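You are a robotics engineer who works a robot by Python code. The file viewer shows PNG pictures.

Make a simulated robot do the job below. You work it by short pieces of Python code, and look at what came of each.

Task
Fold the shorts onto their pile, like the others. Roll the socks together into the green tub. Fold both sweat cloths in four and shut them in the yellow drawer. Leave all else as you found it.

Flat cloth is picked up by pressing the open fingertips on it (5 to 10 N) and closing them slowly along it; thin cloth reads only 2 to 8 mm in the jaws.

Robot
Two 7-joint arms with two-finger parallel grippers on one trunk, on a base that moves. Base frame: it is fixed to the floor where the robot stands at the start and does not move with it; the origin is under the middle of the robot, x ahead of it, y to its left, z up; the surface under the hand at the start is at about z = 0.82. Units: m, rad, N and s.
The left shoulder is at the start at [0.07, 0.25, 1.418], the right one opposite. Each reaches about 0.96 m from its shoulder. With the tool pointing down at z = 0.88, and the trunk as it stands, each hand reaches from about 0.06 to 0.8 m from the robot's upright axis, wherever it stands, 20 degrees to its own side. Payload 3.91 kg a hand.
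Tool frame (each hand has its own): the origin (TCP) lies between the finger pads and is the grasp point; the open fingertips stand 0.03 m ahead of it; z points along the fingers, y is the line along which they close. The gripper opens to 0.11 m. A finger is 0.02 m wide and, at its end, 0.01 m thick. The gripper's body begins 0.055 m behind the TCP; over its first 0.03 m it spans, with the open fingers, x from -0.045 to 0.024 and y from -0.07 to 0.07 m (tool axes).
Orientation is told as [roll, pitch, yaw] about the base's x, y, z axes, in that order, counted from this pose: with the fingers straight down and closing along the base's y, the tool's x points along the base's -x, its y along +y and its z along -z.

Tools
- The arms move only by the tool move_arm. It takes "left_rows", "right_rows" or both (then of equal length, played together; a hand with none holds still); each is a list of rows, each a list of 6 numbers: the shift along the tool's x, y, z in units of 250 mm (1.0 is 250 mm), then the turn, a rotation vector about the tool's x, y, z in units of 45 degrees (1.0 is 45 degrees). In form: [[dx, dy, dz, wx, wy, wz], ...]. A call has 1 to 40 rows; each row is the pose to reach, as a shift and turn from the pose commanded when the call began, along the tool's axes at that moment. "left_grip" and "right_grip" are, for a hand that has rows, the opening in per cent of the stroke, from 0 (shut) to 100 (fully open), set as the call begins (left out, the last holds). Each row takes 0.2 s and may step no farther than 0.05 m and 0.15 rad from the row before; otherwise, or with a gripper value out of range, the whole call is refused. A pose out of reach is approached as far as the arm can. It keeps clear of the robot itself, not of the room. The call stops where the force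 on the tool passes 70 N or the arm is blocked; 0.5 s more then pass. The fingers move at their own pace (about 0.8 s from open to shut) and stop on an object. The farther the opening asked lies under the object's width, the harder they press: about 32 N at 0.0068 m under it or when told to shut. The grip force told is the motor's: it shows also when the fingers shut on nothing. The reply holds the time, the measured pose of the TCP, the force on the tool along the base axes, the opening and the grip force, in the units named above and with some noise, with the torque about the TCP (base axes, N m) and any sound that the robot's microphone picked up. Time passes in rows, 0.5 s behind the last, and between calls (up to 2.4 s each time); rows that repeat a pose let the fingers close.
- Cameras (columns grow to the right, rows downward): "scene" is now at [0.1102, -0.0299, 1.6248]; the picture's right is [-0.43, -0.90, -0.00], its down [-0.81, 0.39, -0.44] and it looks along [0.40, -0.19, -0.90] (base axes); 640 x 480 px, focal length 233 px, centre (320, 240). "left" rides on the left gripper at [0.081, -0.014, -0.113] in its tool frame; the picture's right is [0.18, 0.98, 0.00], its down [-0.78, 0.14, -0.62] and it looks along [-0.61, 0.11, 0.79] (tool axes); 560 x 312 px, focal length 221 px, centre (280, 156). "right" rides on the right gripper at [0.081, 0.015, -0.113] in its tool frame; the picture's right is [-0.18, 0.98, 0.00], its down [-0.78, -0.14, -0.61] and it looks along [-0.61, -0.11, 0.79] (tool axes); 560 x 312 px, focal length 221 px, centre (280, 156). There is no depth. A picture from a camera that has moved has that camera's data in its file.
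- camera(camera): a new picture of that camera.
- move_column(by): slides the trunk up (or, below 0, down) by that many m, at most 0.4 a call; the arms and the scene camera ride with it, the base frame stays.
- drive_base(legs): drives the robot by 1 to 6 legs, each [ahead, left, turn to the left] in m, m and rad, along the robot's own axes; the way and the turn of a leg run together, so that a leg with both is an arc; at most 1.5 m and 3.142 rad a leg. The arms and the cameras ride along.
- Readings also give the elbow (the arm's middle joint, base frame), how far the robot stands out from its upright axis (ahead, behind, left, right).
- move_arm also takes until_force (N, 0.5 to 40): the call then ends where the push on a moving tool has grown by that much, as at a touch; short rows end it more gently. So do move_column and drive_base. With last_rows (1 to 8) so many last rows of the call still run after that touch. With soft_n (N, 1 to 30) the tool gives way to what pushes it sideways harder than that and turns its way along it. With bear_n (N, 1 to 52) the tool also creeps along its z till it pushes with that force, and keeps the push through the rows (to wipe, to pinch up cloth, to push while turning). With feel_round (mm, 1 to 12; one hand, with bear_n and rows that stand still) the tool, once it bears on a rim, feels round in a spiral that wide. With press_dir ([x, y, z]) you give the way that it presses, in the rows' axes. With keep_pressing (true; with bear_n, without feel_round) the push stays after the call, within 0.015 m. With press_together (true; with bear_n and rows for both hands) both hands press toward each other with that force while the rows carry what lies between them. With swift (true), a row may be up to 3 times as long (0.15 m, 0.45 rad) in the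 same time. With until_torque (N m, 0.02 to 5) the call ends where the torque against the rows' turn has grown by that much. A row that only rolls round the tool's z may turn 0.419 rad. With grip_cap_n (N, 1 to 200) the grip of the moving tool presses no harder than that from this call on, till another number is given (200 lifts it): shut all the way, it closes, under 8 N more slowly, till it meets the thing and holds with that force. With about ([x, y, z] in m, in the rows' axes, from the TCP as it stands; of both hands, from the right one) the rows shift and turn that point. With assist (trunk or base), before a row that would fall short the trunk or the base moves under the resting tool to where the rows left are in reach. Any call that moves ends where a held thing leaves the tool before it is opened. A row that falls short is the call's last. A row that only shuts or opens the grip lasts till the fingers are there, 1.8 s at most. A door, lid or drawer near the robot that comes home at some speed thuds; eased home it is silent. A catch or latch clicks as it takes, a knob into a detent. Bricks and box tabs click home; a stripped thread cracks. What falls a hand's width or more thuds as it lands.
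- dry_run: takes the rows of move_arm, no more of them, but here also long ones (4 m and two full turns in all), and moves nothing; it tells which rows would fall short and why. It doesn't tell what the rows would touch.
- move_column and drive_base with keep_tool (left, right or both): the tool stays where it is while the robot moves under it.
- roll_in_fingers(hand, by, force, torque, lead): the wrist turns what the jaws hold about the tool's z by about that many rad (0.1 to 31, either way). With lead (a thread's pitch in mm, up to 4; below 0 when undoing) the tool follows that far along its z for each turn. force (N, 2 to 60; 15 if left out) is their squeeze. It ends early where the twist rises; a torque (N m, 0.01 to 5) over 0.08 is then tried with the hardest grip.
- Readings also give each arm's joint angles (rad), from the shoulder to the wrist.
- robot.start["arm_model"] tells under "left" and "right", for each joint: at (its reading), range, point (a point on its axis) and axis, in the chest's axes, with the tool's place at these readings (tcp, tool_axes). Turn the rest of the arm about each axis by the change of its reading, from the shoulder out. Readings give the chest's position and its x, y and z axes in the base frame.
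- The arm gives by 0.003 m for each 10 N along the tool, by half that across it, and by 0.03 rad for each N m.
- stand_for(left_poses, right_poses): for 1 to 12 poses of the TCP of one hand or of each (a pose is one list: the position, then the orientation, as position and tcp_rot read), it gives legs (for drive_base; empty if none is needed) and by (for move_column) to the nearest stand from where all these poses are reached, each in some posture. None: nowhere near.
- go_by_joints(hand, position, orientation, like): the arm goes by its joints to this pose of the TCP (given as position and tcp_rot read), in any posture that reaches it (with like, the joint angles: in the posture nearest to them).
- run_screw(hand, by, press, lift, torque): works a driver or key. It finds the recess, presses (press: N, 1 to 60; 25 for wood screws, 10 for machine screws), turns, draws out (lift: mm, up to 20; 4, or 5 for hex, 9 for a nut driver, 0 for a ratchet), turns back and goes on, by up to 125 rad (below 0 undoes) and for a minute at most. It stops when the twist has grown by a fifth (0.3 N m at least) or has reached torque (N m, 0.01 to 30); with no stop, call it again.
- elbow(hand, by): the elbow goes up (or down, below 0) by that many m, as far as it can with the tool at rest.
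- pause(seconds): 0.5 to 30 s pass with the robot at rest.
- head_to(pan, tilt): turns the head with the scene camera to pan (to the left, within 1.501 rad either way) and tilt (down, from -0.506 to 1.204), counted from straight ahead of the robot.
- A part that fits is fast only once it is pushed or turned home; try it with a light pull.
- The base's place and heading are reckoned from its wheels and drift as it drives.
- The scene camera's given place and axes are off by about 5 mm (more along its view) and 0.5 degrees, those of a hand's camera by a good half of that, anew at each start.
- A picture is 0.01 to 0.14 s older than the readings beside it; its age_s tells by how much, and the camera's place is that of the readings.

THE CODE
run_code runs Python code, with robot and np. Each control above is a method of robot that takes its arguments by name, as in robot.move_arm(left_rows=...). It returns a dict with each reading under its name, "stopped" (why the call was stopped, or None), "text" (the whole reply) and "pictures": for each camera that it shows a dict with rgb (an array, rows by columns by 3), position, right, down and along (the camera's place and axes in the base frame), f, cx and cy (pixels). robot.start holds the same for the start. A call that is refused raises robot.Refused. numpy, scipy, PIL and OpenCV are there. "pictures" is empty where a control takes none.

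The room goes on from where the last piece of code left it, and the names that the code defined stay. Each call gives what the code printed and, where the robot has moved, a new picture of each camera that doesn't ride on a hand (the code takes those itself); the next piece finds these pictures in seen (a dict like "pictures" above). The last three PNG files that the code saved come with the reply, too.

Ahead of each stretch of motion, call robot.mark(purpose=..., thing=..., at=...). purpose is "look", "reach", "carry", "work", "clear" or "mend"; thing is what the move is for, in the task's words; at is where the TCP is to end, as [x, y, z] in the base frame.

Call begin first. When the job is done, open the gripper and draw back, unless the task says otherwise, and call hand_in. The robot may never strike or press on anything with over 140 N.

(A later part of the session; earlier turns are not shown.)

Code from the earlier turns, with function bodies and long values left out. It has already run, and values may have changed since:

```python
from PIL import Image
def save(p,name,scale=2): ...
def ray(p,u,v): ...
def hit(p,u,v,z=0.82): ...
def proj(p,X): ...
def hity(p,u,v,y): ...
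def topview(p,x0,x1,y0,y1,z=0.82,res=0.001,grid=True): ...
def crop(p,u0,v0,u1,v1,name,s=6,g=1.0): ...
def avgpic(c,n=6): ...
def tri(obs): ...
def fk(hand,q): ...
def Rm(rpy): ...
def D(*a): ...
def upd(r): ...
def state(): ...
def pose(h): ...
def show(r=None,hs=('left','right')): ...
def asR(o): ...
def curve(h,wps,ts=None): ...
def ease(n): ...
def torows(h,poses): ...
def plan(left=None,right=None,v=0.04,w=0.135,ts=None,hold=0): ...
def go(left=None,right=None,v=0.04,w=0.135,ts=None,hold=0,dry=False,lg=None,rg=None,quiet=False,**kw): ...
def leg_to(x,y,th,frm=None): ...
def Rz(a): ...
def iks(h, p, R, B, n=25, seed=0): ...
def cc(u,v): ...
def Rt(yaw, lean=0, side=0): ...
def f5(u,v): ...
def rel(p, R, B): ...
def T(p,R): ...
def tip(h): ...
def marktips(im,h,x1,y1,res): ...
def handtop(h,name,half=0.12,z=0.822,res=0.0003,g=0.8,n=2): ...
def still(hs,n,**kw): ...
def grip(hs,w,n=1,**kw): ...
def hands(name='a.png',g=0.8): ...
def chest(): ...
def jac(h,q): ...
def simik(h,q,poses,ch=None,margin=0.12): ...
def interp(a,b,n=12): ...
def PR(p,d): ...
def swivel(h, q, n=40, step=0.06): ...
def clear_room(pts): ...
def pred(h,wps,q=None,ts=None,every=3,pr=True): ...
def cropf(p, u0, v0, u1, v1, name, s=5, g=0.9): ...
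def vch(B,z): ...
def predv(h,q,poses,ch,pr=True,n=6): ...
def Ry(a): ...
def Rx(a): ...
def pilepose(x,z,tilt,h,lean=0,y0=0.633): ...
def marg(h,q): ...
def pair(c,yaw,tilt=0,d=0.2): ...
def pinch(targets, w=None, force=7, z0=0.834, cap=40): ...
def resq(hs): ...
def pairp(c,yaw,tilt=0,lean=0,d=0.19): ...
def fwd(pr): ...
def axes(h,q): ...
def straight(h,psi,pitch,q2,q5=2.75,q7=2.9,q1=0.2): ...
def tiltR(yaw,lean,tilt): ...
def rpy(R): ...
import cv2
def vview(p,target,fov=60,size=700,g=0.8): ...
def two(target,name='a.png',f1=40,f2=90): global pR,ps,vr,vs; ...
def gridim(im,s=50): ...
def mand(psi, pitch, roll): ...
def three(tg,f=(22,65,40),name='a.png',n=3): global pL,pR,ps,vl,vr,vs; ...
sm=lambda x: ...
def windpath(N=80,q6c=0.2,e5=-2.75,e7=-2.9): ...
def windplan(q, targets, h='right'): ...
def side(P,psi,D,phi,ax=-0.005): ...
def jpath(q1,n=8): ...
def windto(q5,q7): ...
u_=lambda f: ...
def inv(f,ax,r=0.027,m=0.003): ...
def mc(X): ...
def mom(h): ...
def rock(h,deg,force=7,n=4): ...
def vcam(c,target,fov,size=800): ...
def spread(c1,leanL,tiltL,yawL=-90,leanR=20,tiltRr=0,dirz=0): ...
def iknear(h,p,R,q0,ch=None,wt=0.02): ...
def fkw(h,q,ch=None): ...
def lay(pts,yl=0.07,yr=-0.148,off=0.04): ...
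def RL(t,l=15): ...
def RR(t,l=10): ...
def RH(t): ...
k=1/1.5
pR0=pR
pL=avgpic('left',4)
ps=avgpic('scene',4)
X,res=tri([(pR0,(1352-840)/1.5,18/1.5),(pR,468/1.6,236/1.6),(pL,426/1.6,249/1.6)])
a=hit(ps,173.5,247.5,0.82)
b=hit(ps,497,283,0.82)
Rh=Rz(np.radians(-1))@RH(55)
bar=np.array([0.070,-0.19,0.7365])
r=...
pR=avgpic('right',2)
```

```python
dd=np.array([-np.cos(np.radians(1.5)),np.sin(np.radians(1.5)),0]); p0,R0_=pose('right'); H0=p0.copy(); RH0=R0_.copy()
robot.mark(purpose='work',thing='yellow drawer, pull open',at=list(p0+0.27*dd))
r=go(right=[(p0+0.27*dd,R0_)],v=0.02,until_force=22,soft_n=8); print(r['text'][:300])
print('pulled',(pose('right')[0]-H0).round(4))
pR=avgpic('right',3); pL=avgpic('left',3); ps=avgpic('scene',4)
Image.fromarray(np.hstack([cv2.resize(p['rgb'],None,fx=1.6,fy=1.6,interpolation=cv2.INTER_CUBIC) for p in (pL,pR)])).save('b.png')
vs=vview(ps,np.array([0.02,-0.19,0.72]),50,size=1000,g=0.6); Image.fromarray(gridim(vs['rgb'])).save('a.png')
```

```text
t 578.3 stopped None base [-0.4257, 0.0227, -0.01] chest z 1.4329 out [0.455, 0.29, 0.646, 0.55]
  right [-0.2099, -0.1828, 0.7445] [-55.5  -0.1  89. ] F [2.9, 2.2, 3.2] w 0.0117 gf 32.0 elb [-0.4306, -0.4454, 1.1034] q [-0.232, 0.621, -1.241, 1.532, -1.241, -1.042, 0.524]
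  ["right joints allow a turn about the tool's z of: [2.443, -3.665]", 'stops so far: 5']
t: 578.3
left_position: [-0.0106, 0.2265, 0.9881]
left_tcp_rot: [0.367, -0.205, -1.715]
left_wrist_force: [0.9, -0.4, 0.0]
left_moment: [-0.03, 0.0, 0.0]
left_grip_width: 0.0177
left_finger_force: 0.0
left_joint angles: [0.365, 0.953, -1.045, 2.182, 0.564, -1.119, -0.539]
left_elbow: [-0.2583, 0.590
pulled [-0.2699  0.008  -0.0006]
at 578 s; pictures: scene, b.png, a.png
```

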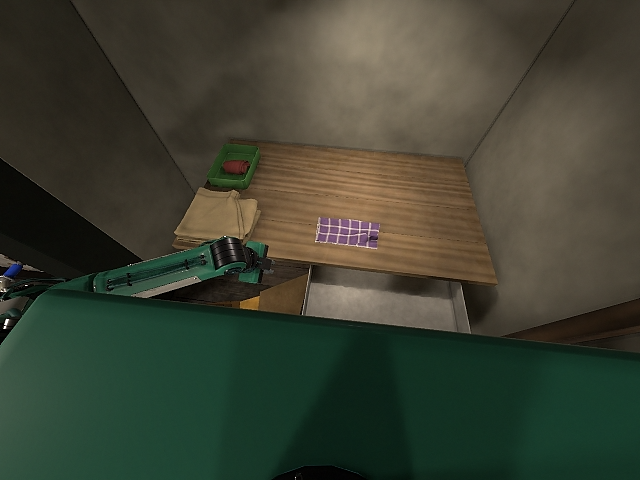

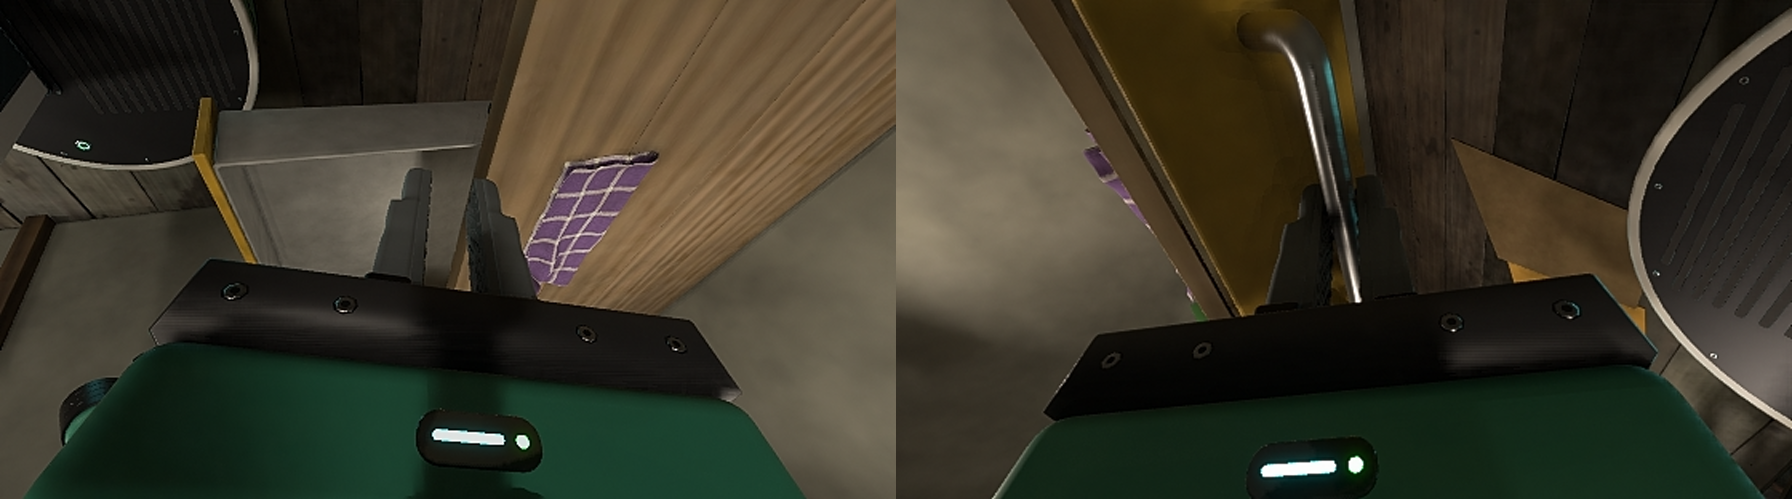

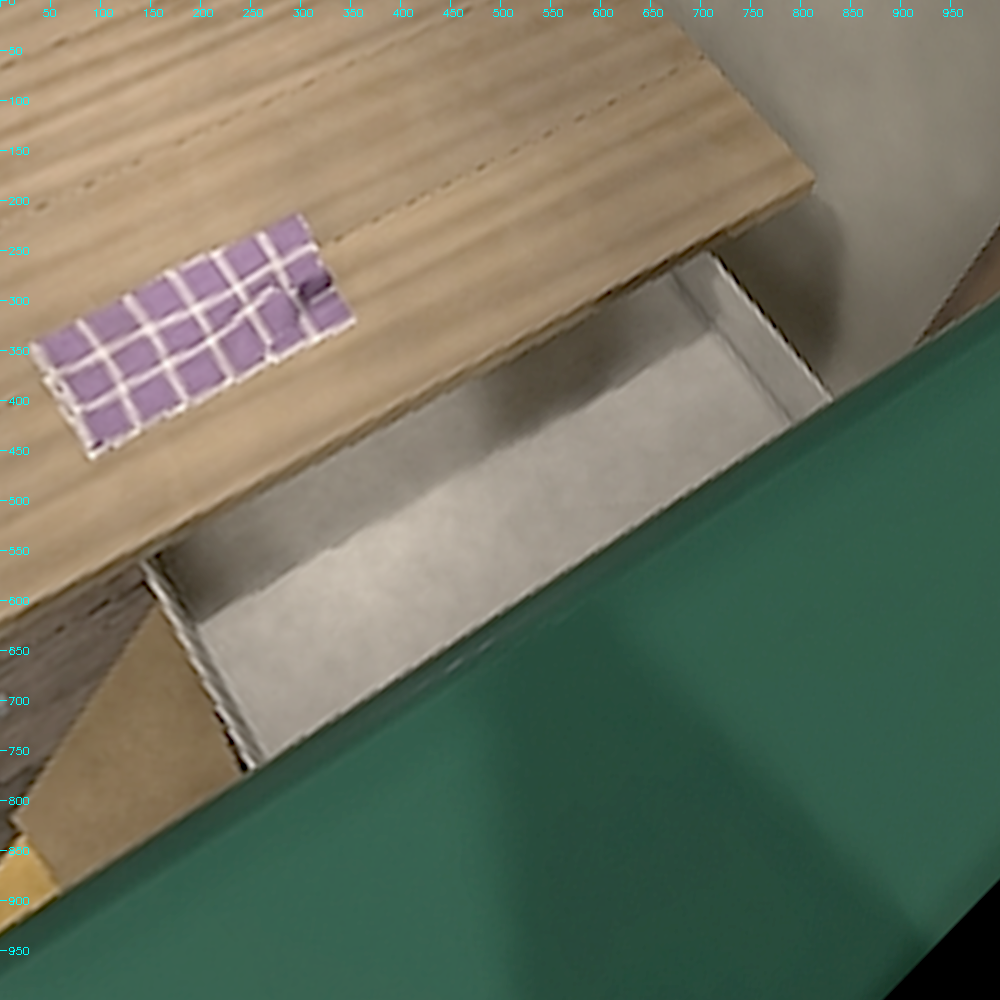

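```python
ims=[topview(p,0.15,0.37,-0.2,0.12,z=0.824,res=0.0005) for p in (ps,pL)]
Image.fromarray(np.hstack([np.array(i) for i in ims])).save('b.png')
k=1/1.6
print('left wall top',hit(pL,217*k,166*k,0.775),hit(pL,478*k,143*k,0.775),'bottom',hit(pL,220*k,111*k,0.70),hit(pL,488*k,102*k,0.70))
for z in (0.70,0.72,0.76,0.78): print(z,'L wall top',hit(vs,145,562,z).round(3),hit(vs,250,765,z).round(3),'R top',hit(vs,710,255,z).round(3),hit(vs,832,398,z).round(3),'R floor',hit(vs,672,275,z).round(3),hit(vs,793,420,z).round(3), 'Lcam',hit(pL,478*k,143*k,z).round(3))
Q=Rz(np.radians(-4))
for B in [(-0.4257,0.0227,-0.01),(-0.34,0.02,0)]:
  for nm,h,tp,R,like in [('R far','right',(0.31,-0.04,0.822),Q@Rt(180,0),[0.9,0.3,-0.8,1.0,0.8,-1.3,-2.5]),('R far -10','right',(0.31,-0.04,0.822),Q@Rt(180,-10),[0.9,0.3,-0.8,1.0,0.8,-1.3,-2.5]),('L near','left',(0.21,-0.035,0.822),Q@Rt(0,30),[0.7,0.3,-0.9,1.3,0.8,-1.0,0.6]),
        ('L far','left',(0.31,-0.04,0.822),Q@Rt(180,0),[0.9,0.3,-0.8,1.0,0.8,-1.3,-2.5]),('R near','right',(0.21,-0.035,0.822),Q@Rt(0,30),[0.7,0.3,-0.9,1.3,0.8,-1.0,0.6])]:
    for cz in (1.433,1.36):
        ch=vch(B,cz); p,R_=T(tp,R); q,e=iknear(h,p,R_,like,ch); pt=fkw(h,q,ch)[2]; print(B[0],cz,nm,q.round(2),'e %.3f'%e,'elb',pt[3].round(2),'wr',pt[5].round(2),'gap %.3f'%clear_room(pt))
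```

```text
left wall top [-0.1442  0.1114  0.775 ] [0.1074 0.1065 0.775 ] bottom [-0.1425  0.1194  0.7   ] [0.1496 0.1085 0.7   ]
0.7 L wall top [0.162 0.116 0.7  ] [-0.057  0.126  0.7  ] R top [ 0.135 -0.539  0.7  ] [-0.069 -0.532  0.7  ] R floor [ 0.138 -0.49   0.7  ] [-0.066 -0.483  0.7  ] Lcam [0.148 0.049 0.7  ]
0.72 L wall top [0.153 0.114 0.72 ] [-0.062  0.124  0.72 ] R top [ 0.126 -0.527  0.72 ] [-0.074 -0.52   0.72 ] R floor [ 0.128 -0.479  0.72 ] [-0.071 -0.473  0.72 ] Lcam [0.137 0.064 0.72 ]
0.76 L wall top [0.133 0.11  0.76 ] [-0.073  0.12   0.76 ] R top [ 0.107 -0.503  0.76 ] [-0.084 -0.496  0.76 ] R floor [ 0.11  -0.457  0.76 ] [-0.081 -0.451  0.76 ] Lcam [0.115 0.095 0.76 ]
0.78 L wall top [0.123 0.109 0.78 ] [-0.078  0.118  0.78 ] R top [ 0.098 -0.49   0.78 ] [-0.089 -0.484  0.78 ] R floor [ 0.1   -0.446  0.78 ] [-0.086 -0.44   0.78 ] Lcam [0.105 0.11  0.78 ]
-0.4257 1.433 R far [ 1.   -0.21 -0.82  0.1   0.65 -1.06 -2.76] e 0.024 elb [-0.03 -0.13  1.24] wr [ 0.29 -0.05  1.05] gap 0.384
-0.4257 1.36 R far [ 1.02 -0.12 -0.92  0.35  0.74 -1.27 -2.67] e 0.000 elb [-0.02 -0.17  1.16] wr [ 0.31 -0.04  1.04] gap 0.353
-0.4257 1.433 R far -10 [ 0.94 -0.16 -0.96  0.25  0.65 -0.97 -2.63] e 0.000 elb [-0.04 -0.15  1.21] wr [ 0.27 -0.04  1.04] gap 0.366
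-0.4257 1.36 R far -10 [ 0.9   0.02 -0.99  0.72  0.63 -1.25 -2.48] e 0.000 elb [-0.04 -0.22  1.12] wr [ 0.27 -0.04  1.04] gap 0.295
-0.4257 1.433 L near [ 0.61  0.   -1.15  1.03  0.11 -1.04  1.04] e 0.000 elb [-0.12  0.25  1.11] wr [ 0.1  -0.03  1.01] gap 0.553
-0.4257 1.36 L near [ 0.65  0.06 -1.14  1.25  0.16 -1.23  1.03] e 0.000 elb [-0.11  0.28  1.05] wr [ 0.1  -0.03  1.01] gap 0.553
-0.4257 1.433 L far [ 1.   -0.33 -0.98  0.1   0.73 -1.03 -2.73] e 0.055 elb [-0.04  0.12  1.24] wr [ 0.26 -0.01  1.06] gap 0.565
-0.4257 1.36 L far [ 1.09 -0.35 -0.96  0.1   0.75 -1.15 -2.73] e 0.027 elb [-0.02  0.12  1.2 ] wr [ 0.28 -0.03  1.05] gap 0.553
-0.4257 1.433 R near [ 0.54  0.19 -1.06  1.22  0.11 -1.08  1.06] e 0.000 elb [-0.15 -0.29  1.1 ] wr [ 0.1  -0.03  1.01] gap 0.228
-0.4257 1.36 R near [ 0.58  0.25 -1.04  1.42  0.17 -1.26  1.05] e 0.000 elb [-0.14 -0.31  1.04] wr [ 0.1  -0.03  1.01] gap 0.205
-0.34 1.433 R far [ 0.77  0.05 -0.99  0.79  0.68 -1.31 -2.46] e 0.000 elb [ 0.01 -0.23  1.15] wr [ 0.31 -0.04  1.04] gap 0.290
-0.34 1.36 R far [ 0.79  0.14 -0.99  1.03  0.71 -1.48 -2.38] e 0.000 elb [ 0.02 -0.27  1.09] wr [ 0.31 -0.04  1.04] gap 0.260
-0.34 1.433 R far -10 [ 0.7   0.12 -1.03  0.98  0.53 -1.23 -2.33] e 0.000 elb [-0.01 -0.26  1.14] wr [ 0.27 -0.04  1.04] gap 0.259
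-0.34 1.36 R far -10 [ 0.73  0.19 -1.01  1.19  0.57 -1.4  -2.28] e 0.000 elb [ 0.   -0.29  1.07] wr [ 0.27 -0.04  1.04] gap 0.234
-0.34 1.433 L near [ 0.47  0.08 -1.18  1.3  -0.01 -1.17  1.12] e 0.000 elb [-0.09  0.29  1.08] wr [ 0.1  -0.03  1.01] gap 0.553
-0.34 1.36 L near [ 0.52  0.12 -1.17  1.5   0.06 -1.35  1.1 ] e 0.000 elb [-0.07  0.3   1.02] wr [ 0.1  -0.03  1.01] gap 0.553
-0.34 1.433 L far [ 0.9  -0.3  -1.01  0.29  0.66 -1.15 -2.61] e 0.000 elb [0.03 0.14 1.21] wr [ 0.31 -0.04  1.04] gap 0.540
-0.34 1.36 L far [ 0.87 -0.14 -1.04  0.73  0.67 -1.41 -2.46] e 0.000 elb [0.04 0.2  1.12] wr [ 0.31 -0.04  1.04] gap 0.540
-0.34 1.433 R near [ 0.38  0.27 -1.06  1.47 -0.01 -1.2   1.14] e 0.000 elb [-0.12 -0.32  1.08] wr [ 0.1  -0.03  1.01] gap 0.195
-0.34 1.36 R near [ 0.43  0.32 -1.05  1.67  0.06 -1.37  1.13] e 0.000 elb [-0.1  -0.34  1.02] wr [ 0.1  -0.03  1.01] gap 0.178
at 578 s; pictures: b.png
```

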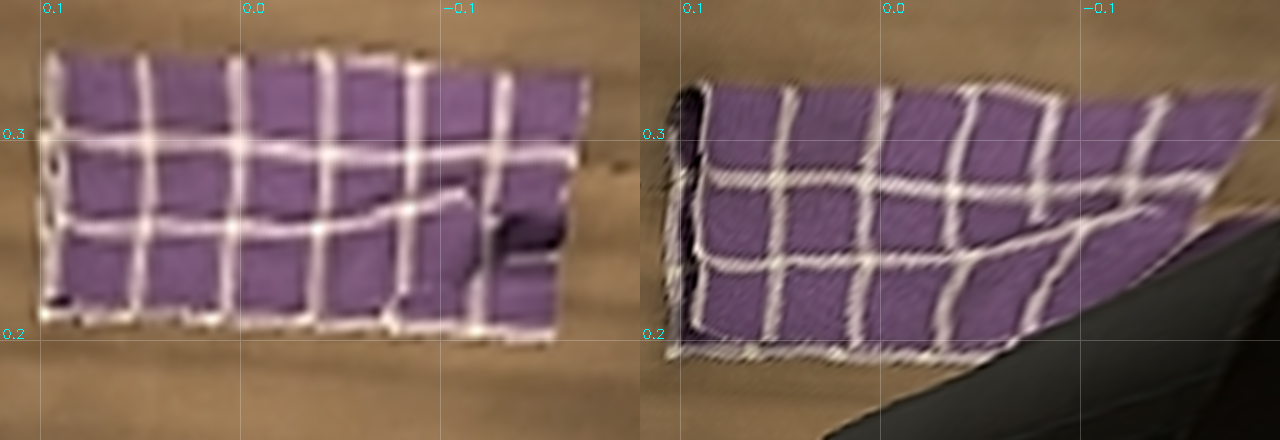

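```python
p0,R0_=pose('right'); t0=tip('right')
Q=Rz(np.radians(-4))
wr=[T(t0-0.035*R0_[:,2],R0_),T((-0.22,-0.18,0.85),Ry(-45)@Rt(95,0)),T((-0.10,-0.16,0.93),Ry(-25)@Rt(115,0)),T((0.06,-0.09,0.94),Ry(-10)@Rt(148,0)),T((0.20,-0.05,0.91),Q@Rt(180,0))]
o=pred('right',wr,every=3)
wl=[T((0.10,-0.02,0.90),Q@Rt(0,20))]
o2=pred('left',wl,every=3)
ch=vch((-0.335,0.02,0),1.433)
a=fkw('right',o[-1][0],ch); b=fkw('left',o2[-1][0],ch)
oo=predv('right',o[-1][0],[a[:2],T((0.308,-0.04,0.822),Q@Rt(180,0)),T((0.25,-0.06,0.98),Q@Rt(160,3)),T((0.15,-0.12,0.96),Rt(120,8)),T((0.06,-0.15,0.86),Rt(90,9)),T((0.02,-0.15,0.77),Ry(-10)@Rt(90,9)),T((-0.02,-0.15,0.715),Ry(-30)@Rt(90,9))],ch)
oo=predv('left',o2[-1][0],[b[:2],T((0.212,-0.035,0.822),Q@Rt(0,18)),T((0.16,-0.03,0.98),Q@Rt(-20,16)),T((0.10,-0.04,0.96),Rt(-60,12)),T((0.06,-0.055,0.86),Rt(-90,9)),T((0.02,-0.055,0.77),Ry(-10)@Rt(-90,9)),T((-0.02,-0.055,0.715),Ry(-30)@Rt(-90,9))],ch)
```

```text
right [-0.228 -0.183  0.753] q [-0.26  0.64 -1.25  1.56 -1.26 -1.06  0.52] elb [-0.44 -0.45  1.11] gap 0.108 err 0.000 0.000
   right [-0.241 -0.181  0.849] q [-0.32  0.8  -1.23  1.97 -1.   -1.13  0.15] elb [-0.45 -0.5   1.15] gap 0.056 err 0.000 0.000
   right [-0.2   -0.174  0.922] q [-0.18  0.88 -1.21  2.26 -0.53 -1.24 -0.33] elb [-0.4  -0.52  1.17] gap 0.032 err 0.000 0.000
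   right [-0.105 -0.158  0.958] q [ 0.15  0.82 -1.14  2.28  0.05 -1.43 -0.77] elb [-0.31 -0.51  1.15] gap 0.050 err 0.000 0.000
   right [-0.026 -0.126  0.967] q [ 0.4   0.7  -1.14  2.12  0.38 -1.49 -1.12] elb [-0.23 -0.47  1.14] gap 0.077 err 0.000 0.000
   right [ 0.054 -0.09   0.97 ] q [ 0.62  0.54 -1.17  1.87  0.62 -1.54 -1.46] elb [-0.15 -0.42  1.15] gap 0.097 err 0.000 0.000
   right [ 0.138 -0.065  0.958] q [ 0.78  0.4  -1.2   1.53  0.81 -1.49 -1.87] elb [-0.09 -0.37  1.17] gap 0.147 err 0.000 0.000
   right [ 0.2  -0.05  0.94] q [ 0.89  0.26 -1.23  1.18  0.91 -1.44 -2.23] elb [-0.05 -0.31  1.19] gap 0.203 err 0.000 0.000
   left [-0.007  0.217  0.986] q [ 0.36  0.91 -1.03  2.17  0.55 -1.14 -0.48] elb [-0.26  0.58  1.19] gap 0.841 err 0.000 0.000
   left [0.017 0.159 0.972] q [ 0.33  0.68 -0.98  2.07  0.4  -1.3  -0.14] elb [-0.24  0.51  1.13] gap 0.774 err 0.000 0.000
   left [0.041 0.101 0.957] q [ 0.31  0.45 -0.94  1.94  0.26 -1.42  0.16] elb [-0.23  0.43  1.09] gap 0.705 err 0.000 0.000
   left [0.064 0.043 0.943] q [ 0.3   0.22 -0.88  1.77  0.12 -1.49  0.44] elb [-0.23  0.35  1.06] gap 0.637 err 0.000 0.000
   left [ 0.087 -0.012  0.93 ] q [ 0.3   0.02 -0.82  1.57 -0.01 -1.51  0.71] elb [-0.22  0.27  1.06] gap 0.574 err 0.000 0.000
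   left [ 0.09  -0.019  0.928] q [ 0.31 -0.01 -0.81  1.54 -0.02 -1.51  0.75] elb [-0.22  0.26  1.06] gap 0.565 err 0.000 0.000
   right [ 0.308 -0.04   0.852] q [ 0.85  0.11 -1.25  0.83  0.89 -1.24 -2.36] elb [ 0.04 -0.25  1.17] mingap 0.227 err 0.000 0.000
   right [ 0.251 -0.061  1.01 ] q [ 0.86  0.36 -1.12  1.46  0.95 -1.63 -1.79] elb [ 0.03 -0.35  1.19] mingap 0.179 err 0.000 0.000
   right [ 0.152 -0.124  0.99 ] q [ 0.59  0.58 -0.97  1.8   0.93 -1.62 -1.16] elb [-0.07 -0.43  1.15] mingap 0.081 err 0.000 0.000
   right [ 0.06  -0.155  0.89 ] q [ 0.24  0.67 -0.91  1.88  0.7  -1.37 -0.69] elb [-0.18 -0.46  1.12] mingap 0.056 err 0.000 0.000
   right [ 0.015 -0.155  0.799] q [ 0.06  0.65 -0.97  1.78  0.38 -1.05 -0.64] elb [-0.23 -0.46  1.11] mingap 0.060 err 0.000 0.000
   right [-0.035 -0.155  0.741] q [-0.21  0.57 -0.89  1.66 -0.29 -0.68 -0.38] elb [-0.33 -0.43  1.09] mingap 0.096 err 0.000 0.000
   left [ 0.203 -0.034  0.851] q [ 0.35 -0.07 -0.82  1.24 -0.01 -1.3   0.75] elb [-0.12  0.23  1.06] mingap 0.550 err 0.000 0.000
   left [ 0.152 -0.027  1.009] q [ 0.37  0.04 -0.85  1.76  0.19 -1.72  0.48] elb [-0.11  0.27  1.07] mingap 0.554 err 0.000 0.000
   left [ 0.097 -0.035  0.989] q [ 0.41  0.14 -0.99  1.8   0.43 -1.69  0.03] elb [-0.1   0.31  1.07] mingap 0.577 err 0.000 0.000
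   left [ 0.06 -0.05  0.89] q [ 0.43  0.16 -1.18  1.6   0.52 -1.48 -0.4 ] elb [-0.09  0.32  1.07] mingap 0.559 err 0.000 0.000
   left [ 0.015 -0.05   0.799] q [ 0.31  0.17 -1.3   1.5   0.23 -1.22 -0.32] elb [-0.14  0.32  1.06] mingap 0.559 err 0.000 0.000
   left [-0.035 -0.05   0.741] q [ 0.15  0.16 -1.42  1.37 -0.37 -1.03 -0.01] elb [-0.2   0.32  1.04] mingap 0.559 err 0.000 0.000
at 578 s; pictures: none, as the robot has not moved
```

```python
wr=[T(t0-0.035*R0_[:,2],R0_),T((-0.215,-0.145,0.845),Ry(-45)@Rt(95,0)),T((-0.10,-0.105,0.905),Ry(-25)@Rt(115,0)),T((0.06,-0.07,0.91),Ry(-10)@Rt(148,0)),T((0.215,-0.045,0.89),Q@Rt(180,0))]
o=pred('right',wr,pr=False); g=min(clear_room(a[1]) for a in o); print(g)
wl=[T((0.10,0.10,0.91),Q@Rt(-10,20))]
if g>0.045:
    robot.mark(purpose='clear',thing='yellow drawer handle',at=list(wr[0][0]))
    r=grip(('right',),0.036,n=1)
    robot.mark(purpose='reach',thing='purple sweat cloth, middle line for the second fold',at=[0.308,-0.04,0.852])
    r=go(left=wl,right=wr,lg=0.05,rg=0.05,v=0.045)
    if not r['stopped']:
        r=upd(robot.drive_base(legs=[leg_to(-0.335,0.022,-0.01)])); show(r,['left','right'])
pR=avgpic('right',3); pL=avgpic('left',3); ps=avgpic('scene',4)
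Image.fromarray(np.hstack([cv2.resize(p['rgb'],None,fx=1.6,fy=1.6,interpolation=cv2.INTER_CUBIC) for p in (pL,pR)])).save('b.png')
ims=[topview(p,0.15,0.37,-0.2,0.12,z=0.824,res=0.0005) for p in (ps,pL,pR)]
Image.fromarray(np.hstack([np.array(i) for i in ims])).save('a.png')
```

```text
0.07340559111389806
t 585.3 stopped None base [-0.4257, 0.0227, -0.01] chest z 1.4325 out [0.751, 0.29, 0.435, 0.397]
  left [0.0916, 0.1033, 0.939] [  0.3 -19.8 -14.2] F [0.3, 0.3, -0.3] w 0.0496 gf 0.0 elb [-0.2313, 0.3828, 1.0669] q [0.286, 0.304, -0.766, 1.777, 0.23, -1.47, 0.557]
  right [0.2152, -0.0437, 0.9153] [  0.2  -0.5 175.7] F [0.3, 0.1, -0.1] w 0.0497 gf 0.0 elb [-0.0568, -0.2895, 1.1822] q [0.862, 0.201, -1.19, 1.072, 0.869, -1.412, -2.281]
  ["left joints allow a turn about the tool's z of: [4.887, -1.745]", "right joints allow a turn about the tool's z of: [5.061, -0.698]", 'stops so far: 5']
t 587.1 stopped None base [-0.3368, 0.0246, 0.001] chest z 1.4347 out [0.75, 0.29, 0.435, 0.398]
  left [0.1839, 0.1035, 0.939] [  0.3 -19.8 -14.3] F [-0.6, 0.5, 0.1] w 0.0496 gf 0.0 elb [-0.1402, 0.3794, 1.0674] q [0.284, 0.304, -0.766, 1.777, 0.23, -1.47, 0.557]
  right [0.3062, -0.0443, 0.9185] [  0.2  -0.5 175.7] F [-0.7, 0.0, -0.7] w 0.0497 gf 0.0 elb [0.0374, -0.2896, 1.1835] q [0.862, 0.202, -1.19, 1.077, 0.869, -1.414, -2.278]
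  ['stops so far: 5']
at 587 s; pictures: scene, b.png, a.png
```

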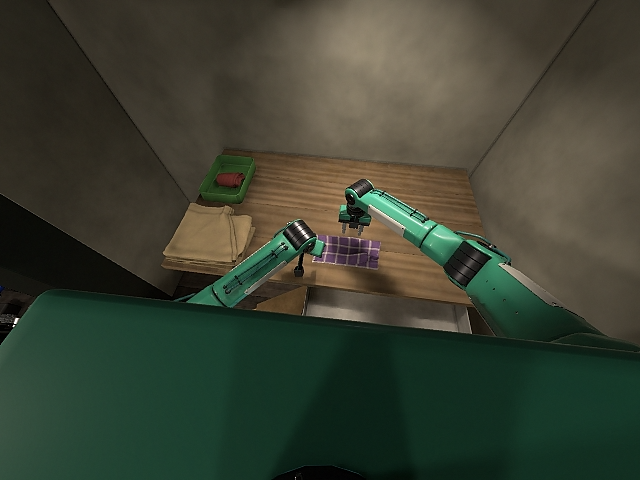

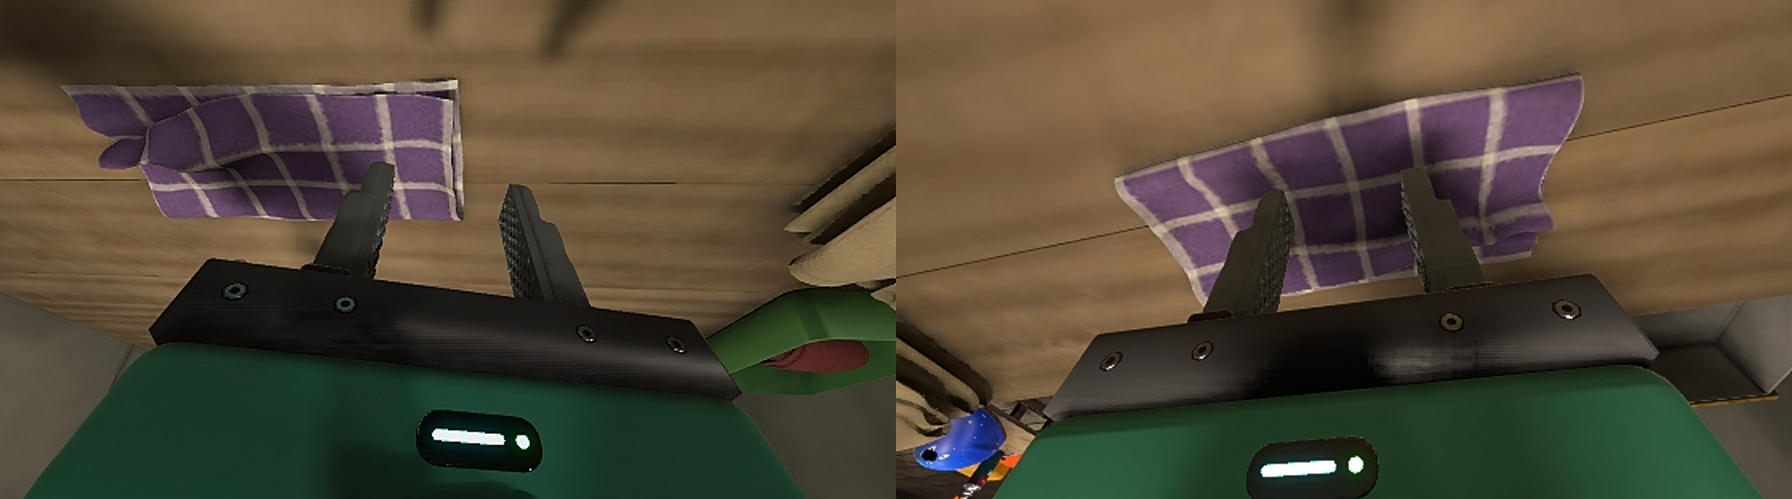

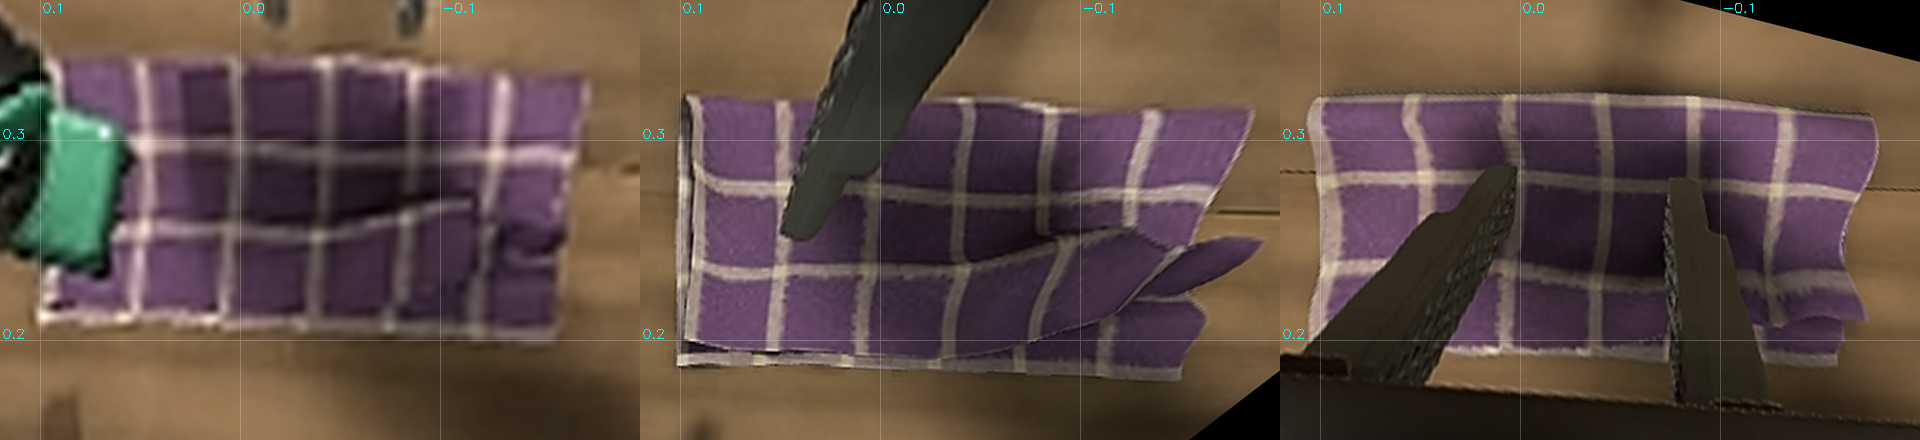

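```python
RLn=Q@Rt(0,23); RRf=Q@Rt(180,0)
L=[T((0.212,0.01,0.875),RLn),T((0.218,-0.029,0.836),RLn)]; Rr=[T((0.306,-0.040,0.865),RRf),T((0.306,-0.039,0.835),RRf)]
r=go(left=L,right=Rr,dry=True)
```

```text
6 rows: every row is in reach
at 587 s; pictures: scene
```

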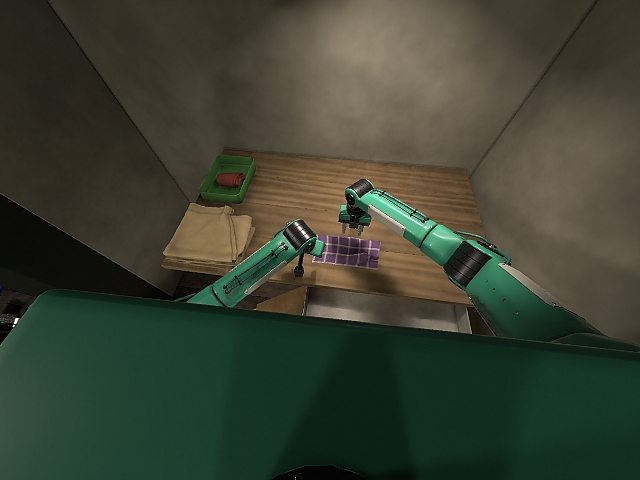

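```python
robot.mark(purpose='reach',thing='purple sweat cloth, middle line for the second fold',at=[0.306,-0.039,0.852])
r=go(left=L,right=Rr,v=0.028)
if not r['stopped']:
    r=still(('left','right'),7,bear_n=7); show(r,['left','right'])
    for h in ('left','right'): print(h,tip(h).round(4),mom(h))
pR=avgpic('right',2); pL=avgpic('left',2)
Image.fromarray(np.hstack([cv2.resize(p['rgb'],None,fx=1.6,fy=1.6,interpolation=cv2.INTER_CUBIC) for p in (pL,pR)])).save('b.png')
```

```text
t 590.0 stopped None base [-0.337, 0.0246, 0.001] chest z 1.4338 out [0.749, 0.29, 0.319, 0.371]
  left [0.2034, -0.0313, 0.8649] [ -0.2 -22.9  -4. ] F [-0.3, 0.3, -0.9] w 0.0496 gf 0.1 elb [-0.1212, 0.2514, 1.0569] q [0.325, -0.023, -0.853, 1.342, -0.058, -1.286, 0.808]
  right [0.3056, -0.0375, 0.8639] [  0.1   0.  175.8] F [-0.3, -0.7, -0.3] w 0.0497 gf 0.0 elb [0.033, -0.2641, 1.1688] q [0.829, 0.133, -1.206, 0.913, 0.841, -1.297, -2.33]
  ["left joints allow a turn about the tool's z of: [5.061, -0.698]", "right joints allow a turn about the tool's z of: [4.363, -0.698]", 'stops so far: 5']
t 591.6 stopped None base [-0.337, 0.0246, 0.001] chest z 1.4333 out [0.749, 0.29, 0.318, 0.361]
  left [0.2084, -0.0303, 0.8522] [ -0.2 -23.1  -3.9] F [-0.8, 1.2, 6.7] w 0.0496 gf 0.3 elb [-0.1214, 0.2437, 1.0596] q [0.335, -0.033, -0.852, 1.286, -0.058, -1.246, 0.808]
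  right [0.3064, -0.0375, 0.8508] [  0.1   0.1 175.8] F [-0.5, -0.6, 6.5] w 0.0496 gf 0.0 elb [0.0303, -0.2559, 1.1639] q [0.822, 0.108, -1.208, 0.852, 0.84, -1.264, -2.356]
  ["left joints allow a turn about the tool's z of: [4.887, -0.698]", "right joints allow a turn about the tool's z of: [4.538, -0.698]", 'stops so far: 5']
left [ 0.2201 -0.0312  0.8246] (array([-0.024,  0.079,  0.014]), array([-0.8,  1.2,  6.7]), 'offset along tool y: 0.004')
right [ 0.3065 -0.0375  0.8208] (array([0.039, 0.012, 0.   ]), array([-0.5, -0.6,  6.5]), 'offset along tool y: -0.006')
at 592 s; pictures: scene, b.png
```

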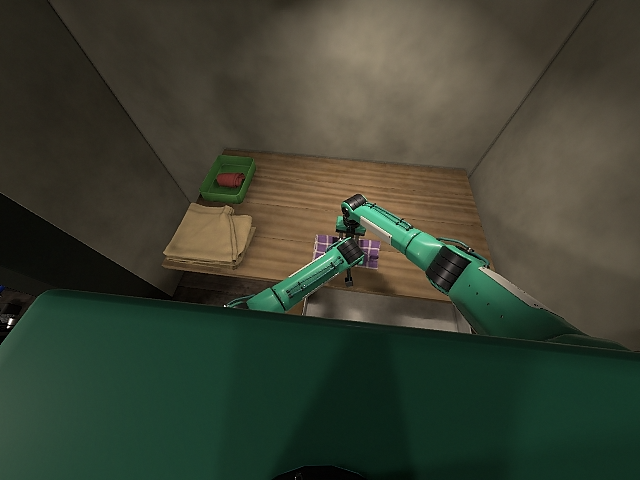

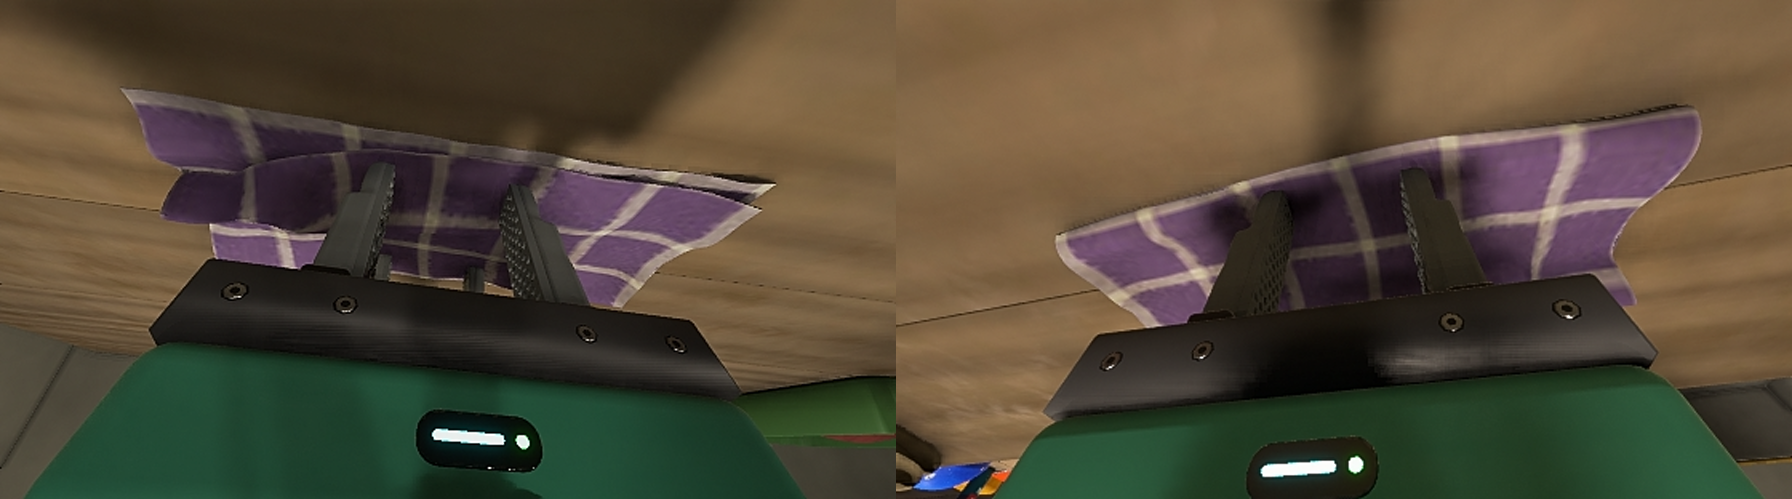

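```python
r=grip(('left','right'),0,n=8,bear_n=7,grip_cap_n=40); show(r,['left','right'])
pR=avgpic('right',2); pL=avgpic('left',2)
Image.fromarray(np.hstack([cv2.resize(p['rgb'],None,fx=1.6,fy=1.6,interpolation=cv2.INTER_CUBIC) for p in (pL,pR)])).save('b.png')
```

```text
t 598.2 stopped None base [-0.337, 0.0246, 0.001] chest z 1.433 out [0.749, 0.29, 0.318, 0.361]
  left [0.2103, -0.0323, 0.8533] [ -0.2 -23.1  -4. ] F [-0.5, 1.0, 7.6] w 0.0032 gf 5.6 elb [-0.12, 0.2428, 1.06] q [0.337, -0.037, -0.85, 1.283, -0.058, -1.244, 0.805]
  right [0.3067, -0.0372, 0.8508] [ -0.1   0.1 176.2] F [-0.7, -0.5, 5.7] w 0.0029 gf 2.9 elb [0.0325, -0.2541, 1.1637] q [0.822, 0.11, -1.206, 0.855, 0.84, -1.262, -2.363]
  ["left joints allow a turn about the tool's z of: [4.887, -0.698]", "right joints allow a turn about the tool's z of: [4.538, -0.698]", 'stops so far: 5']
at 598 s; pictures: scene, b.png
```

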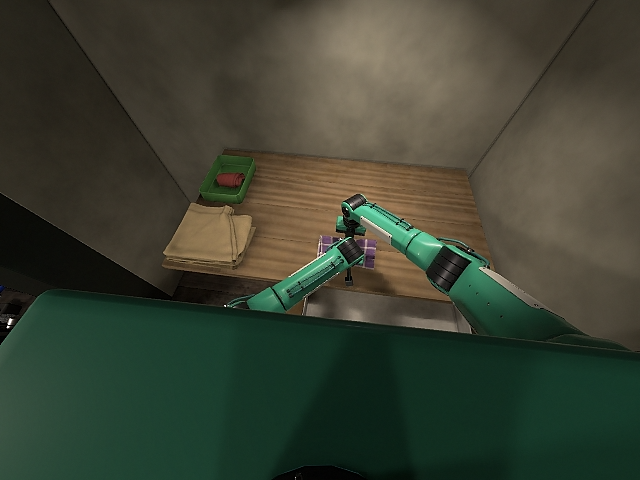

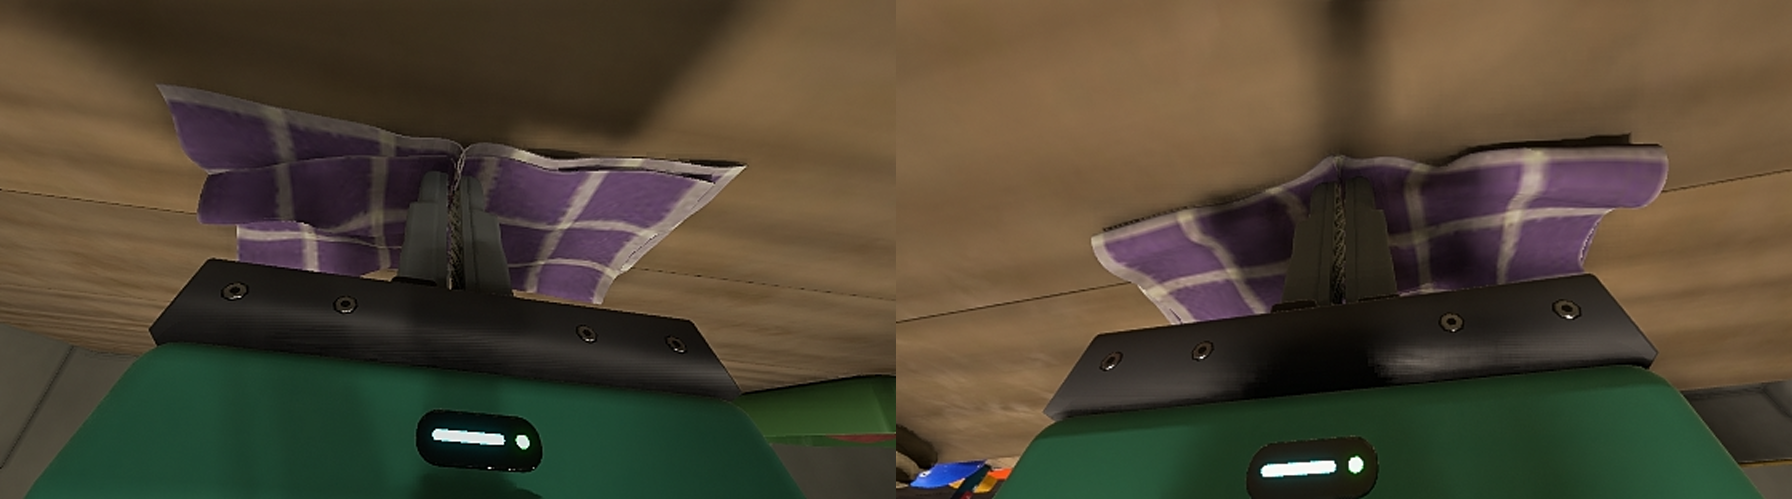

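```python
def rigid(base,c0,seq):
    # base: {hand:(tip,R)}; seq: list of (centre, M)
    out={h:[T(np.array(c,float)+M@(b[0]-c0),M@b[1]) for c,M in seq] for h,b in base.items()}
    return out['left'],out['right']
base={h:(tip(h),pose(h)[1]) for h in ('left','right')}; c0=(base['left'][0]+base['right'][0])/2; print(c0)
I3=np.eye(3)
L,Rr=rigid(base,c0,[(c0+[0,0,0.008],I3),(c0+[0,0,0.03],I3),(c0+[0,0,0.08],I3),(c0+[-0.01,0,0.15],I3)])
robot.mark(purpose='work',thing='purple sweat cloth, second fold',at=list(Rr[-1][0]))
r=go(left=L,right=Rr,v=0.02,ts=[0.25,0.5,0.75,1.0] if False else None)
three(c0+[-0.01,0,0.09],f=(24,80,80),name='a.png')
Image.fromarray(np.hstack([cv2.resize(p['rgb'],None,fx=1.6,fy=1.6,interpolation=cv2.INTER_CUBIC) for p in (pL,pR)])).save('b.png')
```

```text
[ 0.2644 -0.0352  0.8233]
t 600.5 stopped None base [-0.337, 0.0246, 0.001] chest z 1.4324 out [0.739, 0.29, 0.318, 0.42]
  left [0.2, -0.0323, 0.9993] [ -0.2 -22.9  -4.1] F [0.1, -1.6, -0.5] w 0.0032 gf 4.6 elb [-0.1055, 0.2463, 1.069] q [0.375, -0.028, -0.819, 1.653, -0.019, -1.634, 0.756]
  right [0.2962, -0.0367, 0.9981] [ -0.1  -0.2 176.4] F [-0.2, 1.4, 0.5] w 0.0016 gf 31.9 elb [0.0462, -0.3136, 1.2012] q [0.908, 0.258, -1.147, 1.293, 0.899, -1.578, -2.192]
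  ["left joints allow a turn about the tool's z of: [3.316, -0.524]", "right joints allow a turn about the tool's z of: [3.491, -0.873]", 'stops so far: 5']
at 602 s; pictures: scene, a.png, b.png
```

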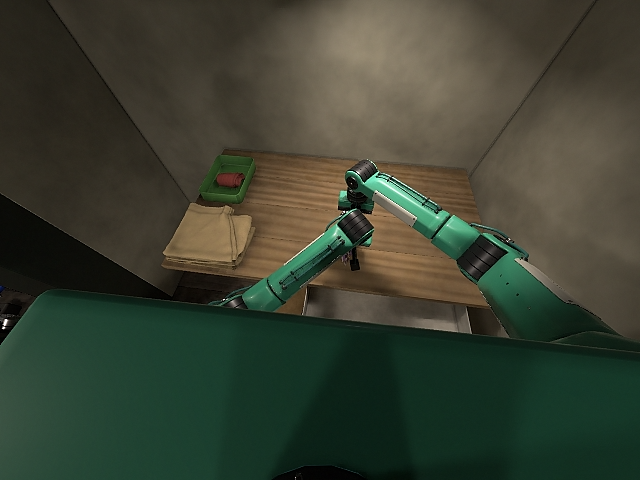

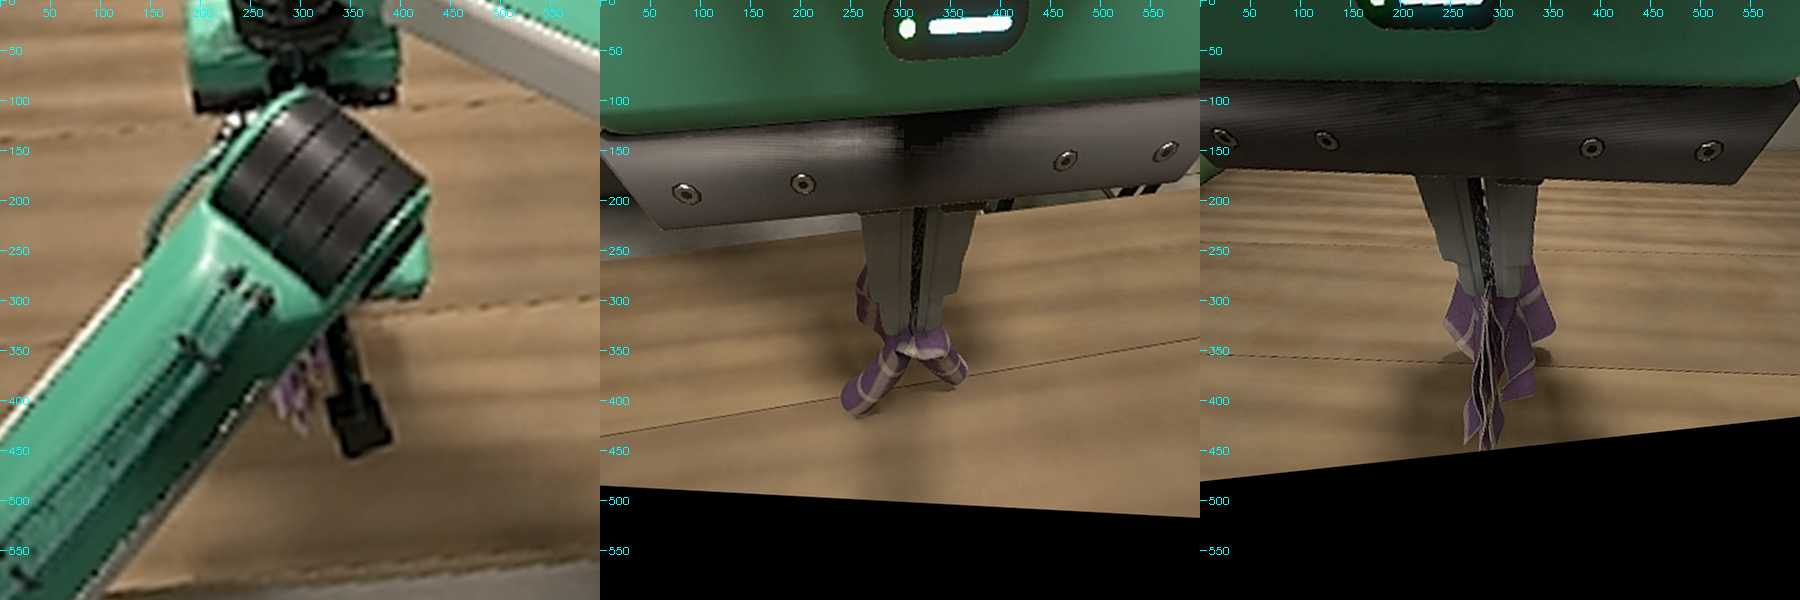

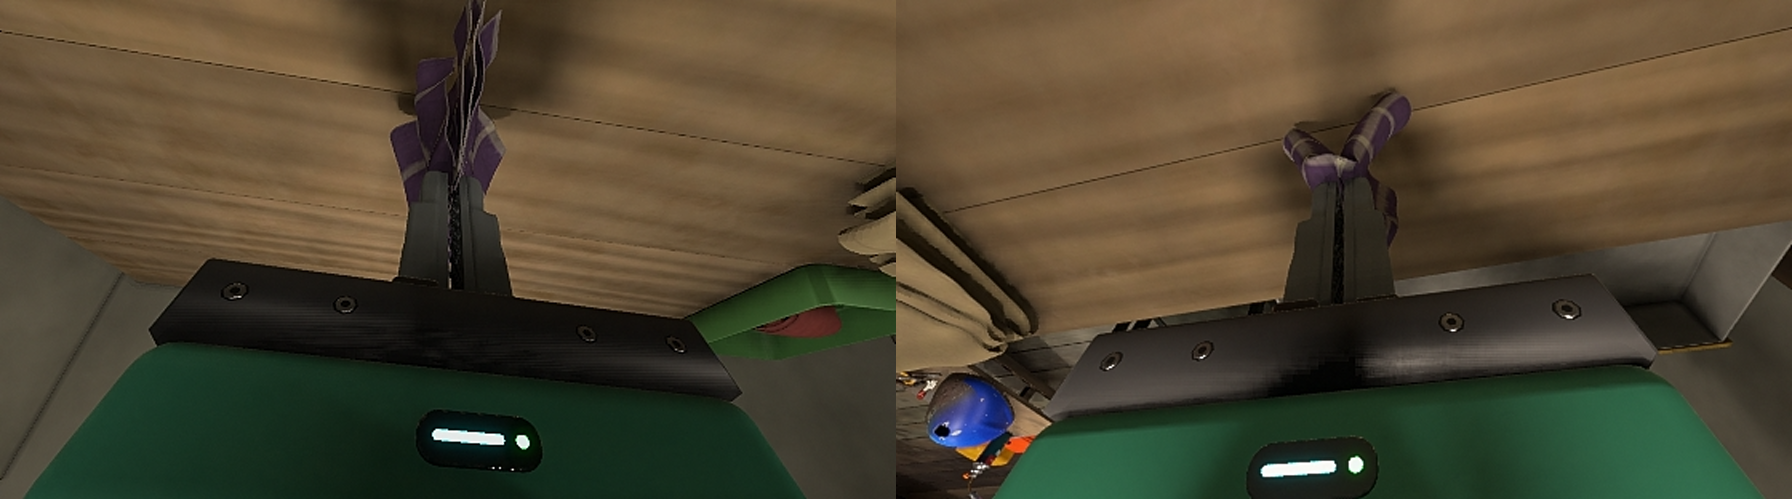

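```python
base={h:(tip(h),pose(h)[1]) for h in ('left','right')}; c0=(base['left'][0]+base['right'][0])/2
Z=lambda d: Rz(np.radians(d))
L,Rr=rigid(base,c0,[((0.21,-0.055,0.972),Z(-20)),((0.14,-0.09,0.968),Z(-50)),((0.07,-0.115,0.955),Z(-78)),((0.052,-0.12,0.91),Z(-86)),((0.05,-0.12,0.86),Z(-88))])
o=pred('right',Rr,every=4); o2=pred('left',L,every=6)
r=go(left=L,right=Rr,dry=True)
```

```text
   right [ 0.289 -0.042  0.999] q [ 0.89  0.28 -1.14  1.32  0.9  -1.59 -2.14] elb [ 0.04 -0.32  1.19] gap 0.216 err 0.000 0.000
   right [ 0.23  -0.084  1.   ] q [ 0.76  0.41 -1.05  1.59  0.84 -1.66 -1.67] elb [-0.   -0.37  1.17] gap 0.151 err 0.000 0.000
   right [ 0.161 -0.126  0.996] q [ 0.58  0.54 -0.96  1.83  0.78 -1.72 -1.22] elb [-0.06 -0.42  1.15] gap 0.096 err 0.000 0.000
   right [ 0.083 -0.155  0.985] q [ 0.37  0.64 -0.87  2.04  0.7  -1.73 -0.78] elb [-0.14 -0.45  1.13] gap 0.063 err 0.000 0.000
   right [ 0.05  -0.162  0.888] q [ 0.2   0.62 -0.89  1.91  0.54 -1.53 -0.64] elb [-0.19 -0.45  1.11] gap 0.077 err 0.000 0.000
   left [ 0.194 -0.032  1.   ] q [ 0.37 -0.02 -0.83  1.67  0.   -1.63  0.72] elb [-0.1   0.25  1.07] gap 0.557 err 0.000 0.000
   left [ 0.126 -0.041  1.   ] q [ 0.37  0.14 -0.95  1.84  0.29 -1.54  0.28] elb [-0.11  0.31  1.06] gap 0.589 err 0.000 0.000
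   left [ 0.065 -0.06   0.987] q [ 0.43  0.22 -1.09  1.87  0.58 -1.46 -0.18] elb [-0.09  0.34  1.08] gap 0.592 err 0.000 0.000
   left [ 0.051 -0.066  0.889] q [ 0.41  0.23 -1.19  1.65  0.64 -1.24 -0.47] elb [-0.1   0.35  1.07] gap 0.588 err 0.000 0.000
17 rows: every row is in reach
at 602 s; pictures: scene
```

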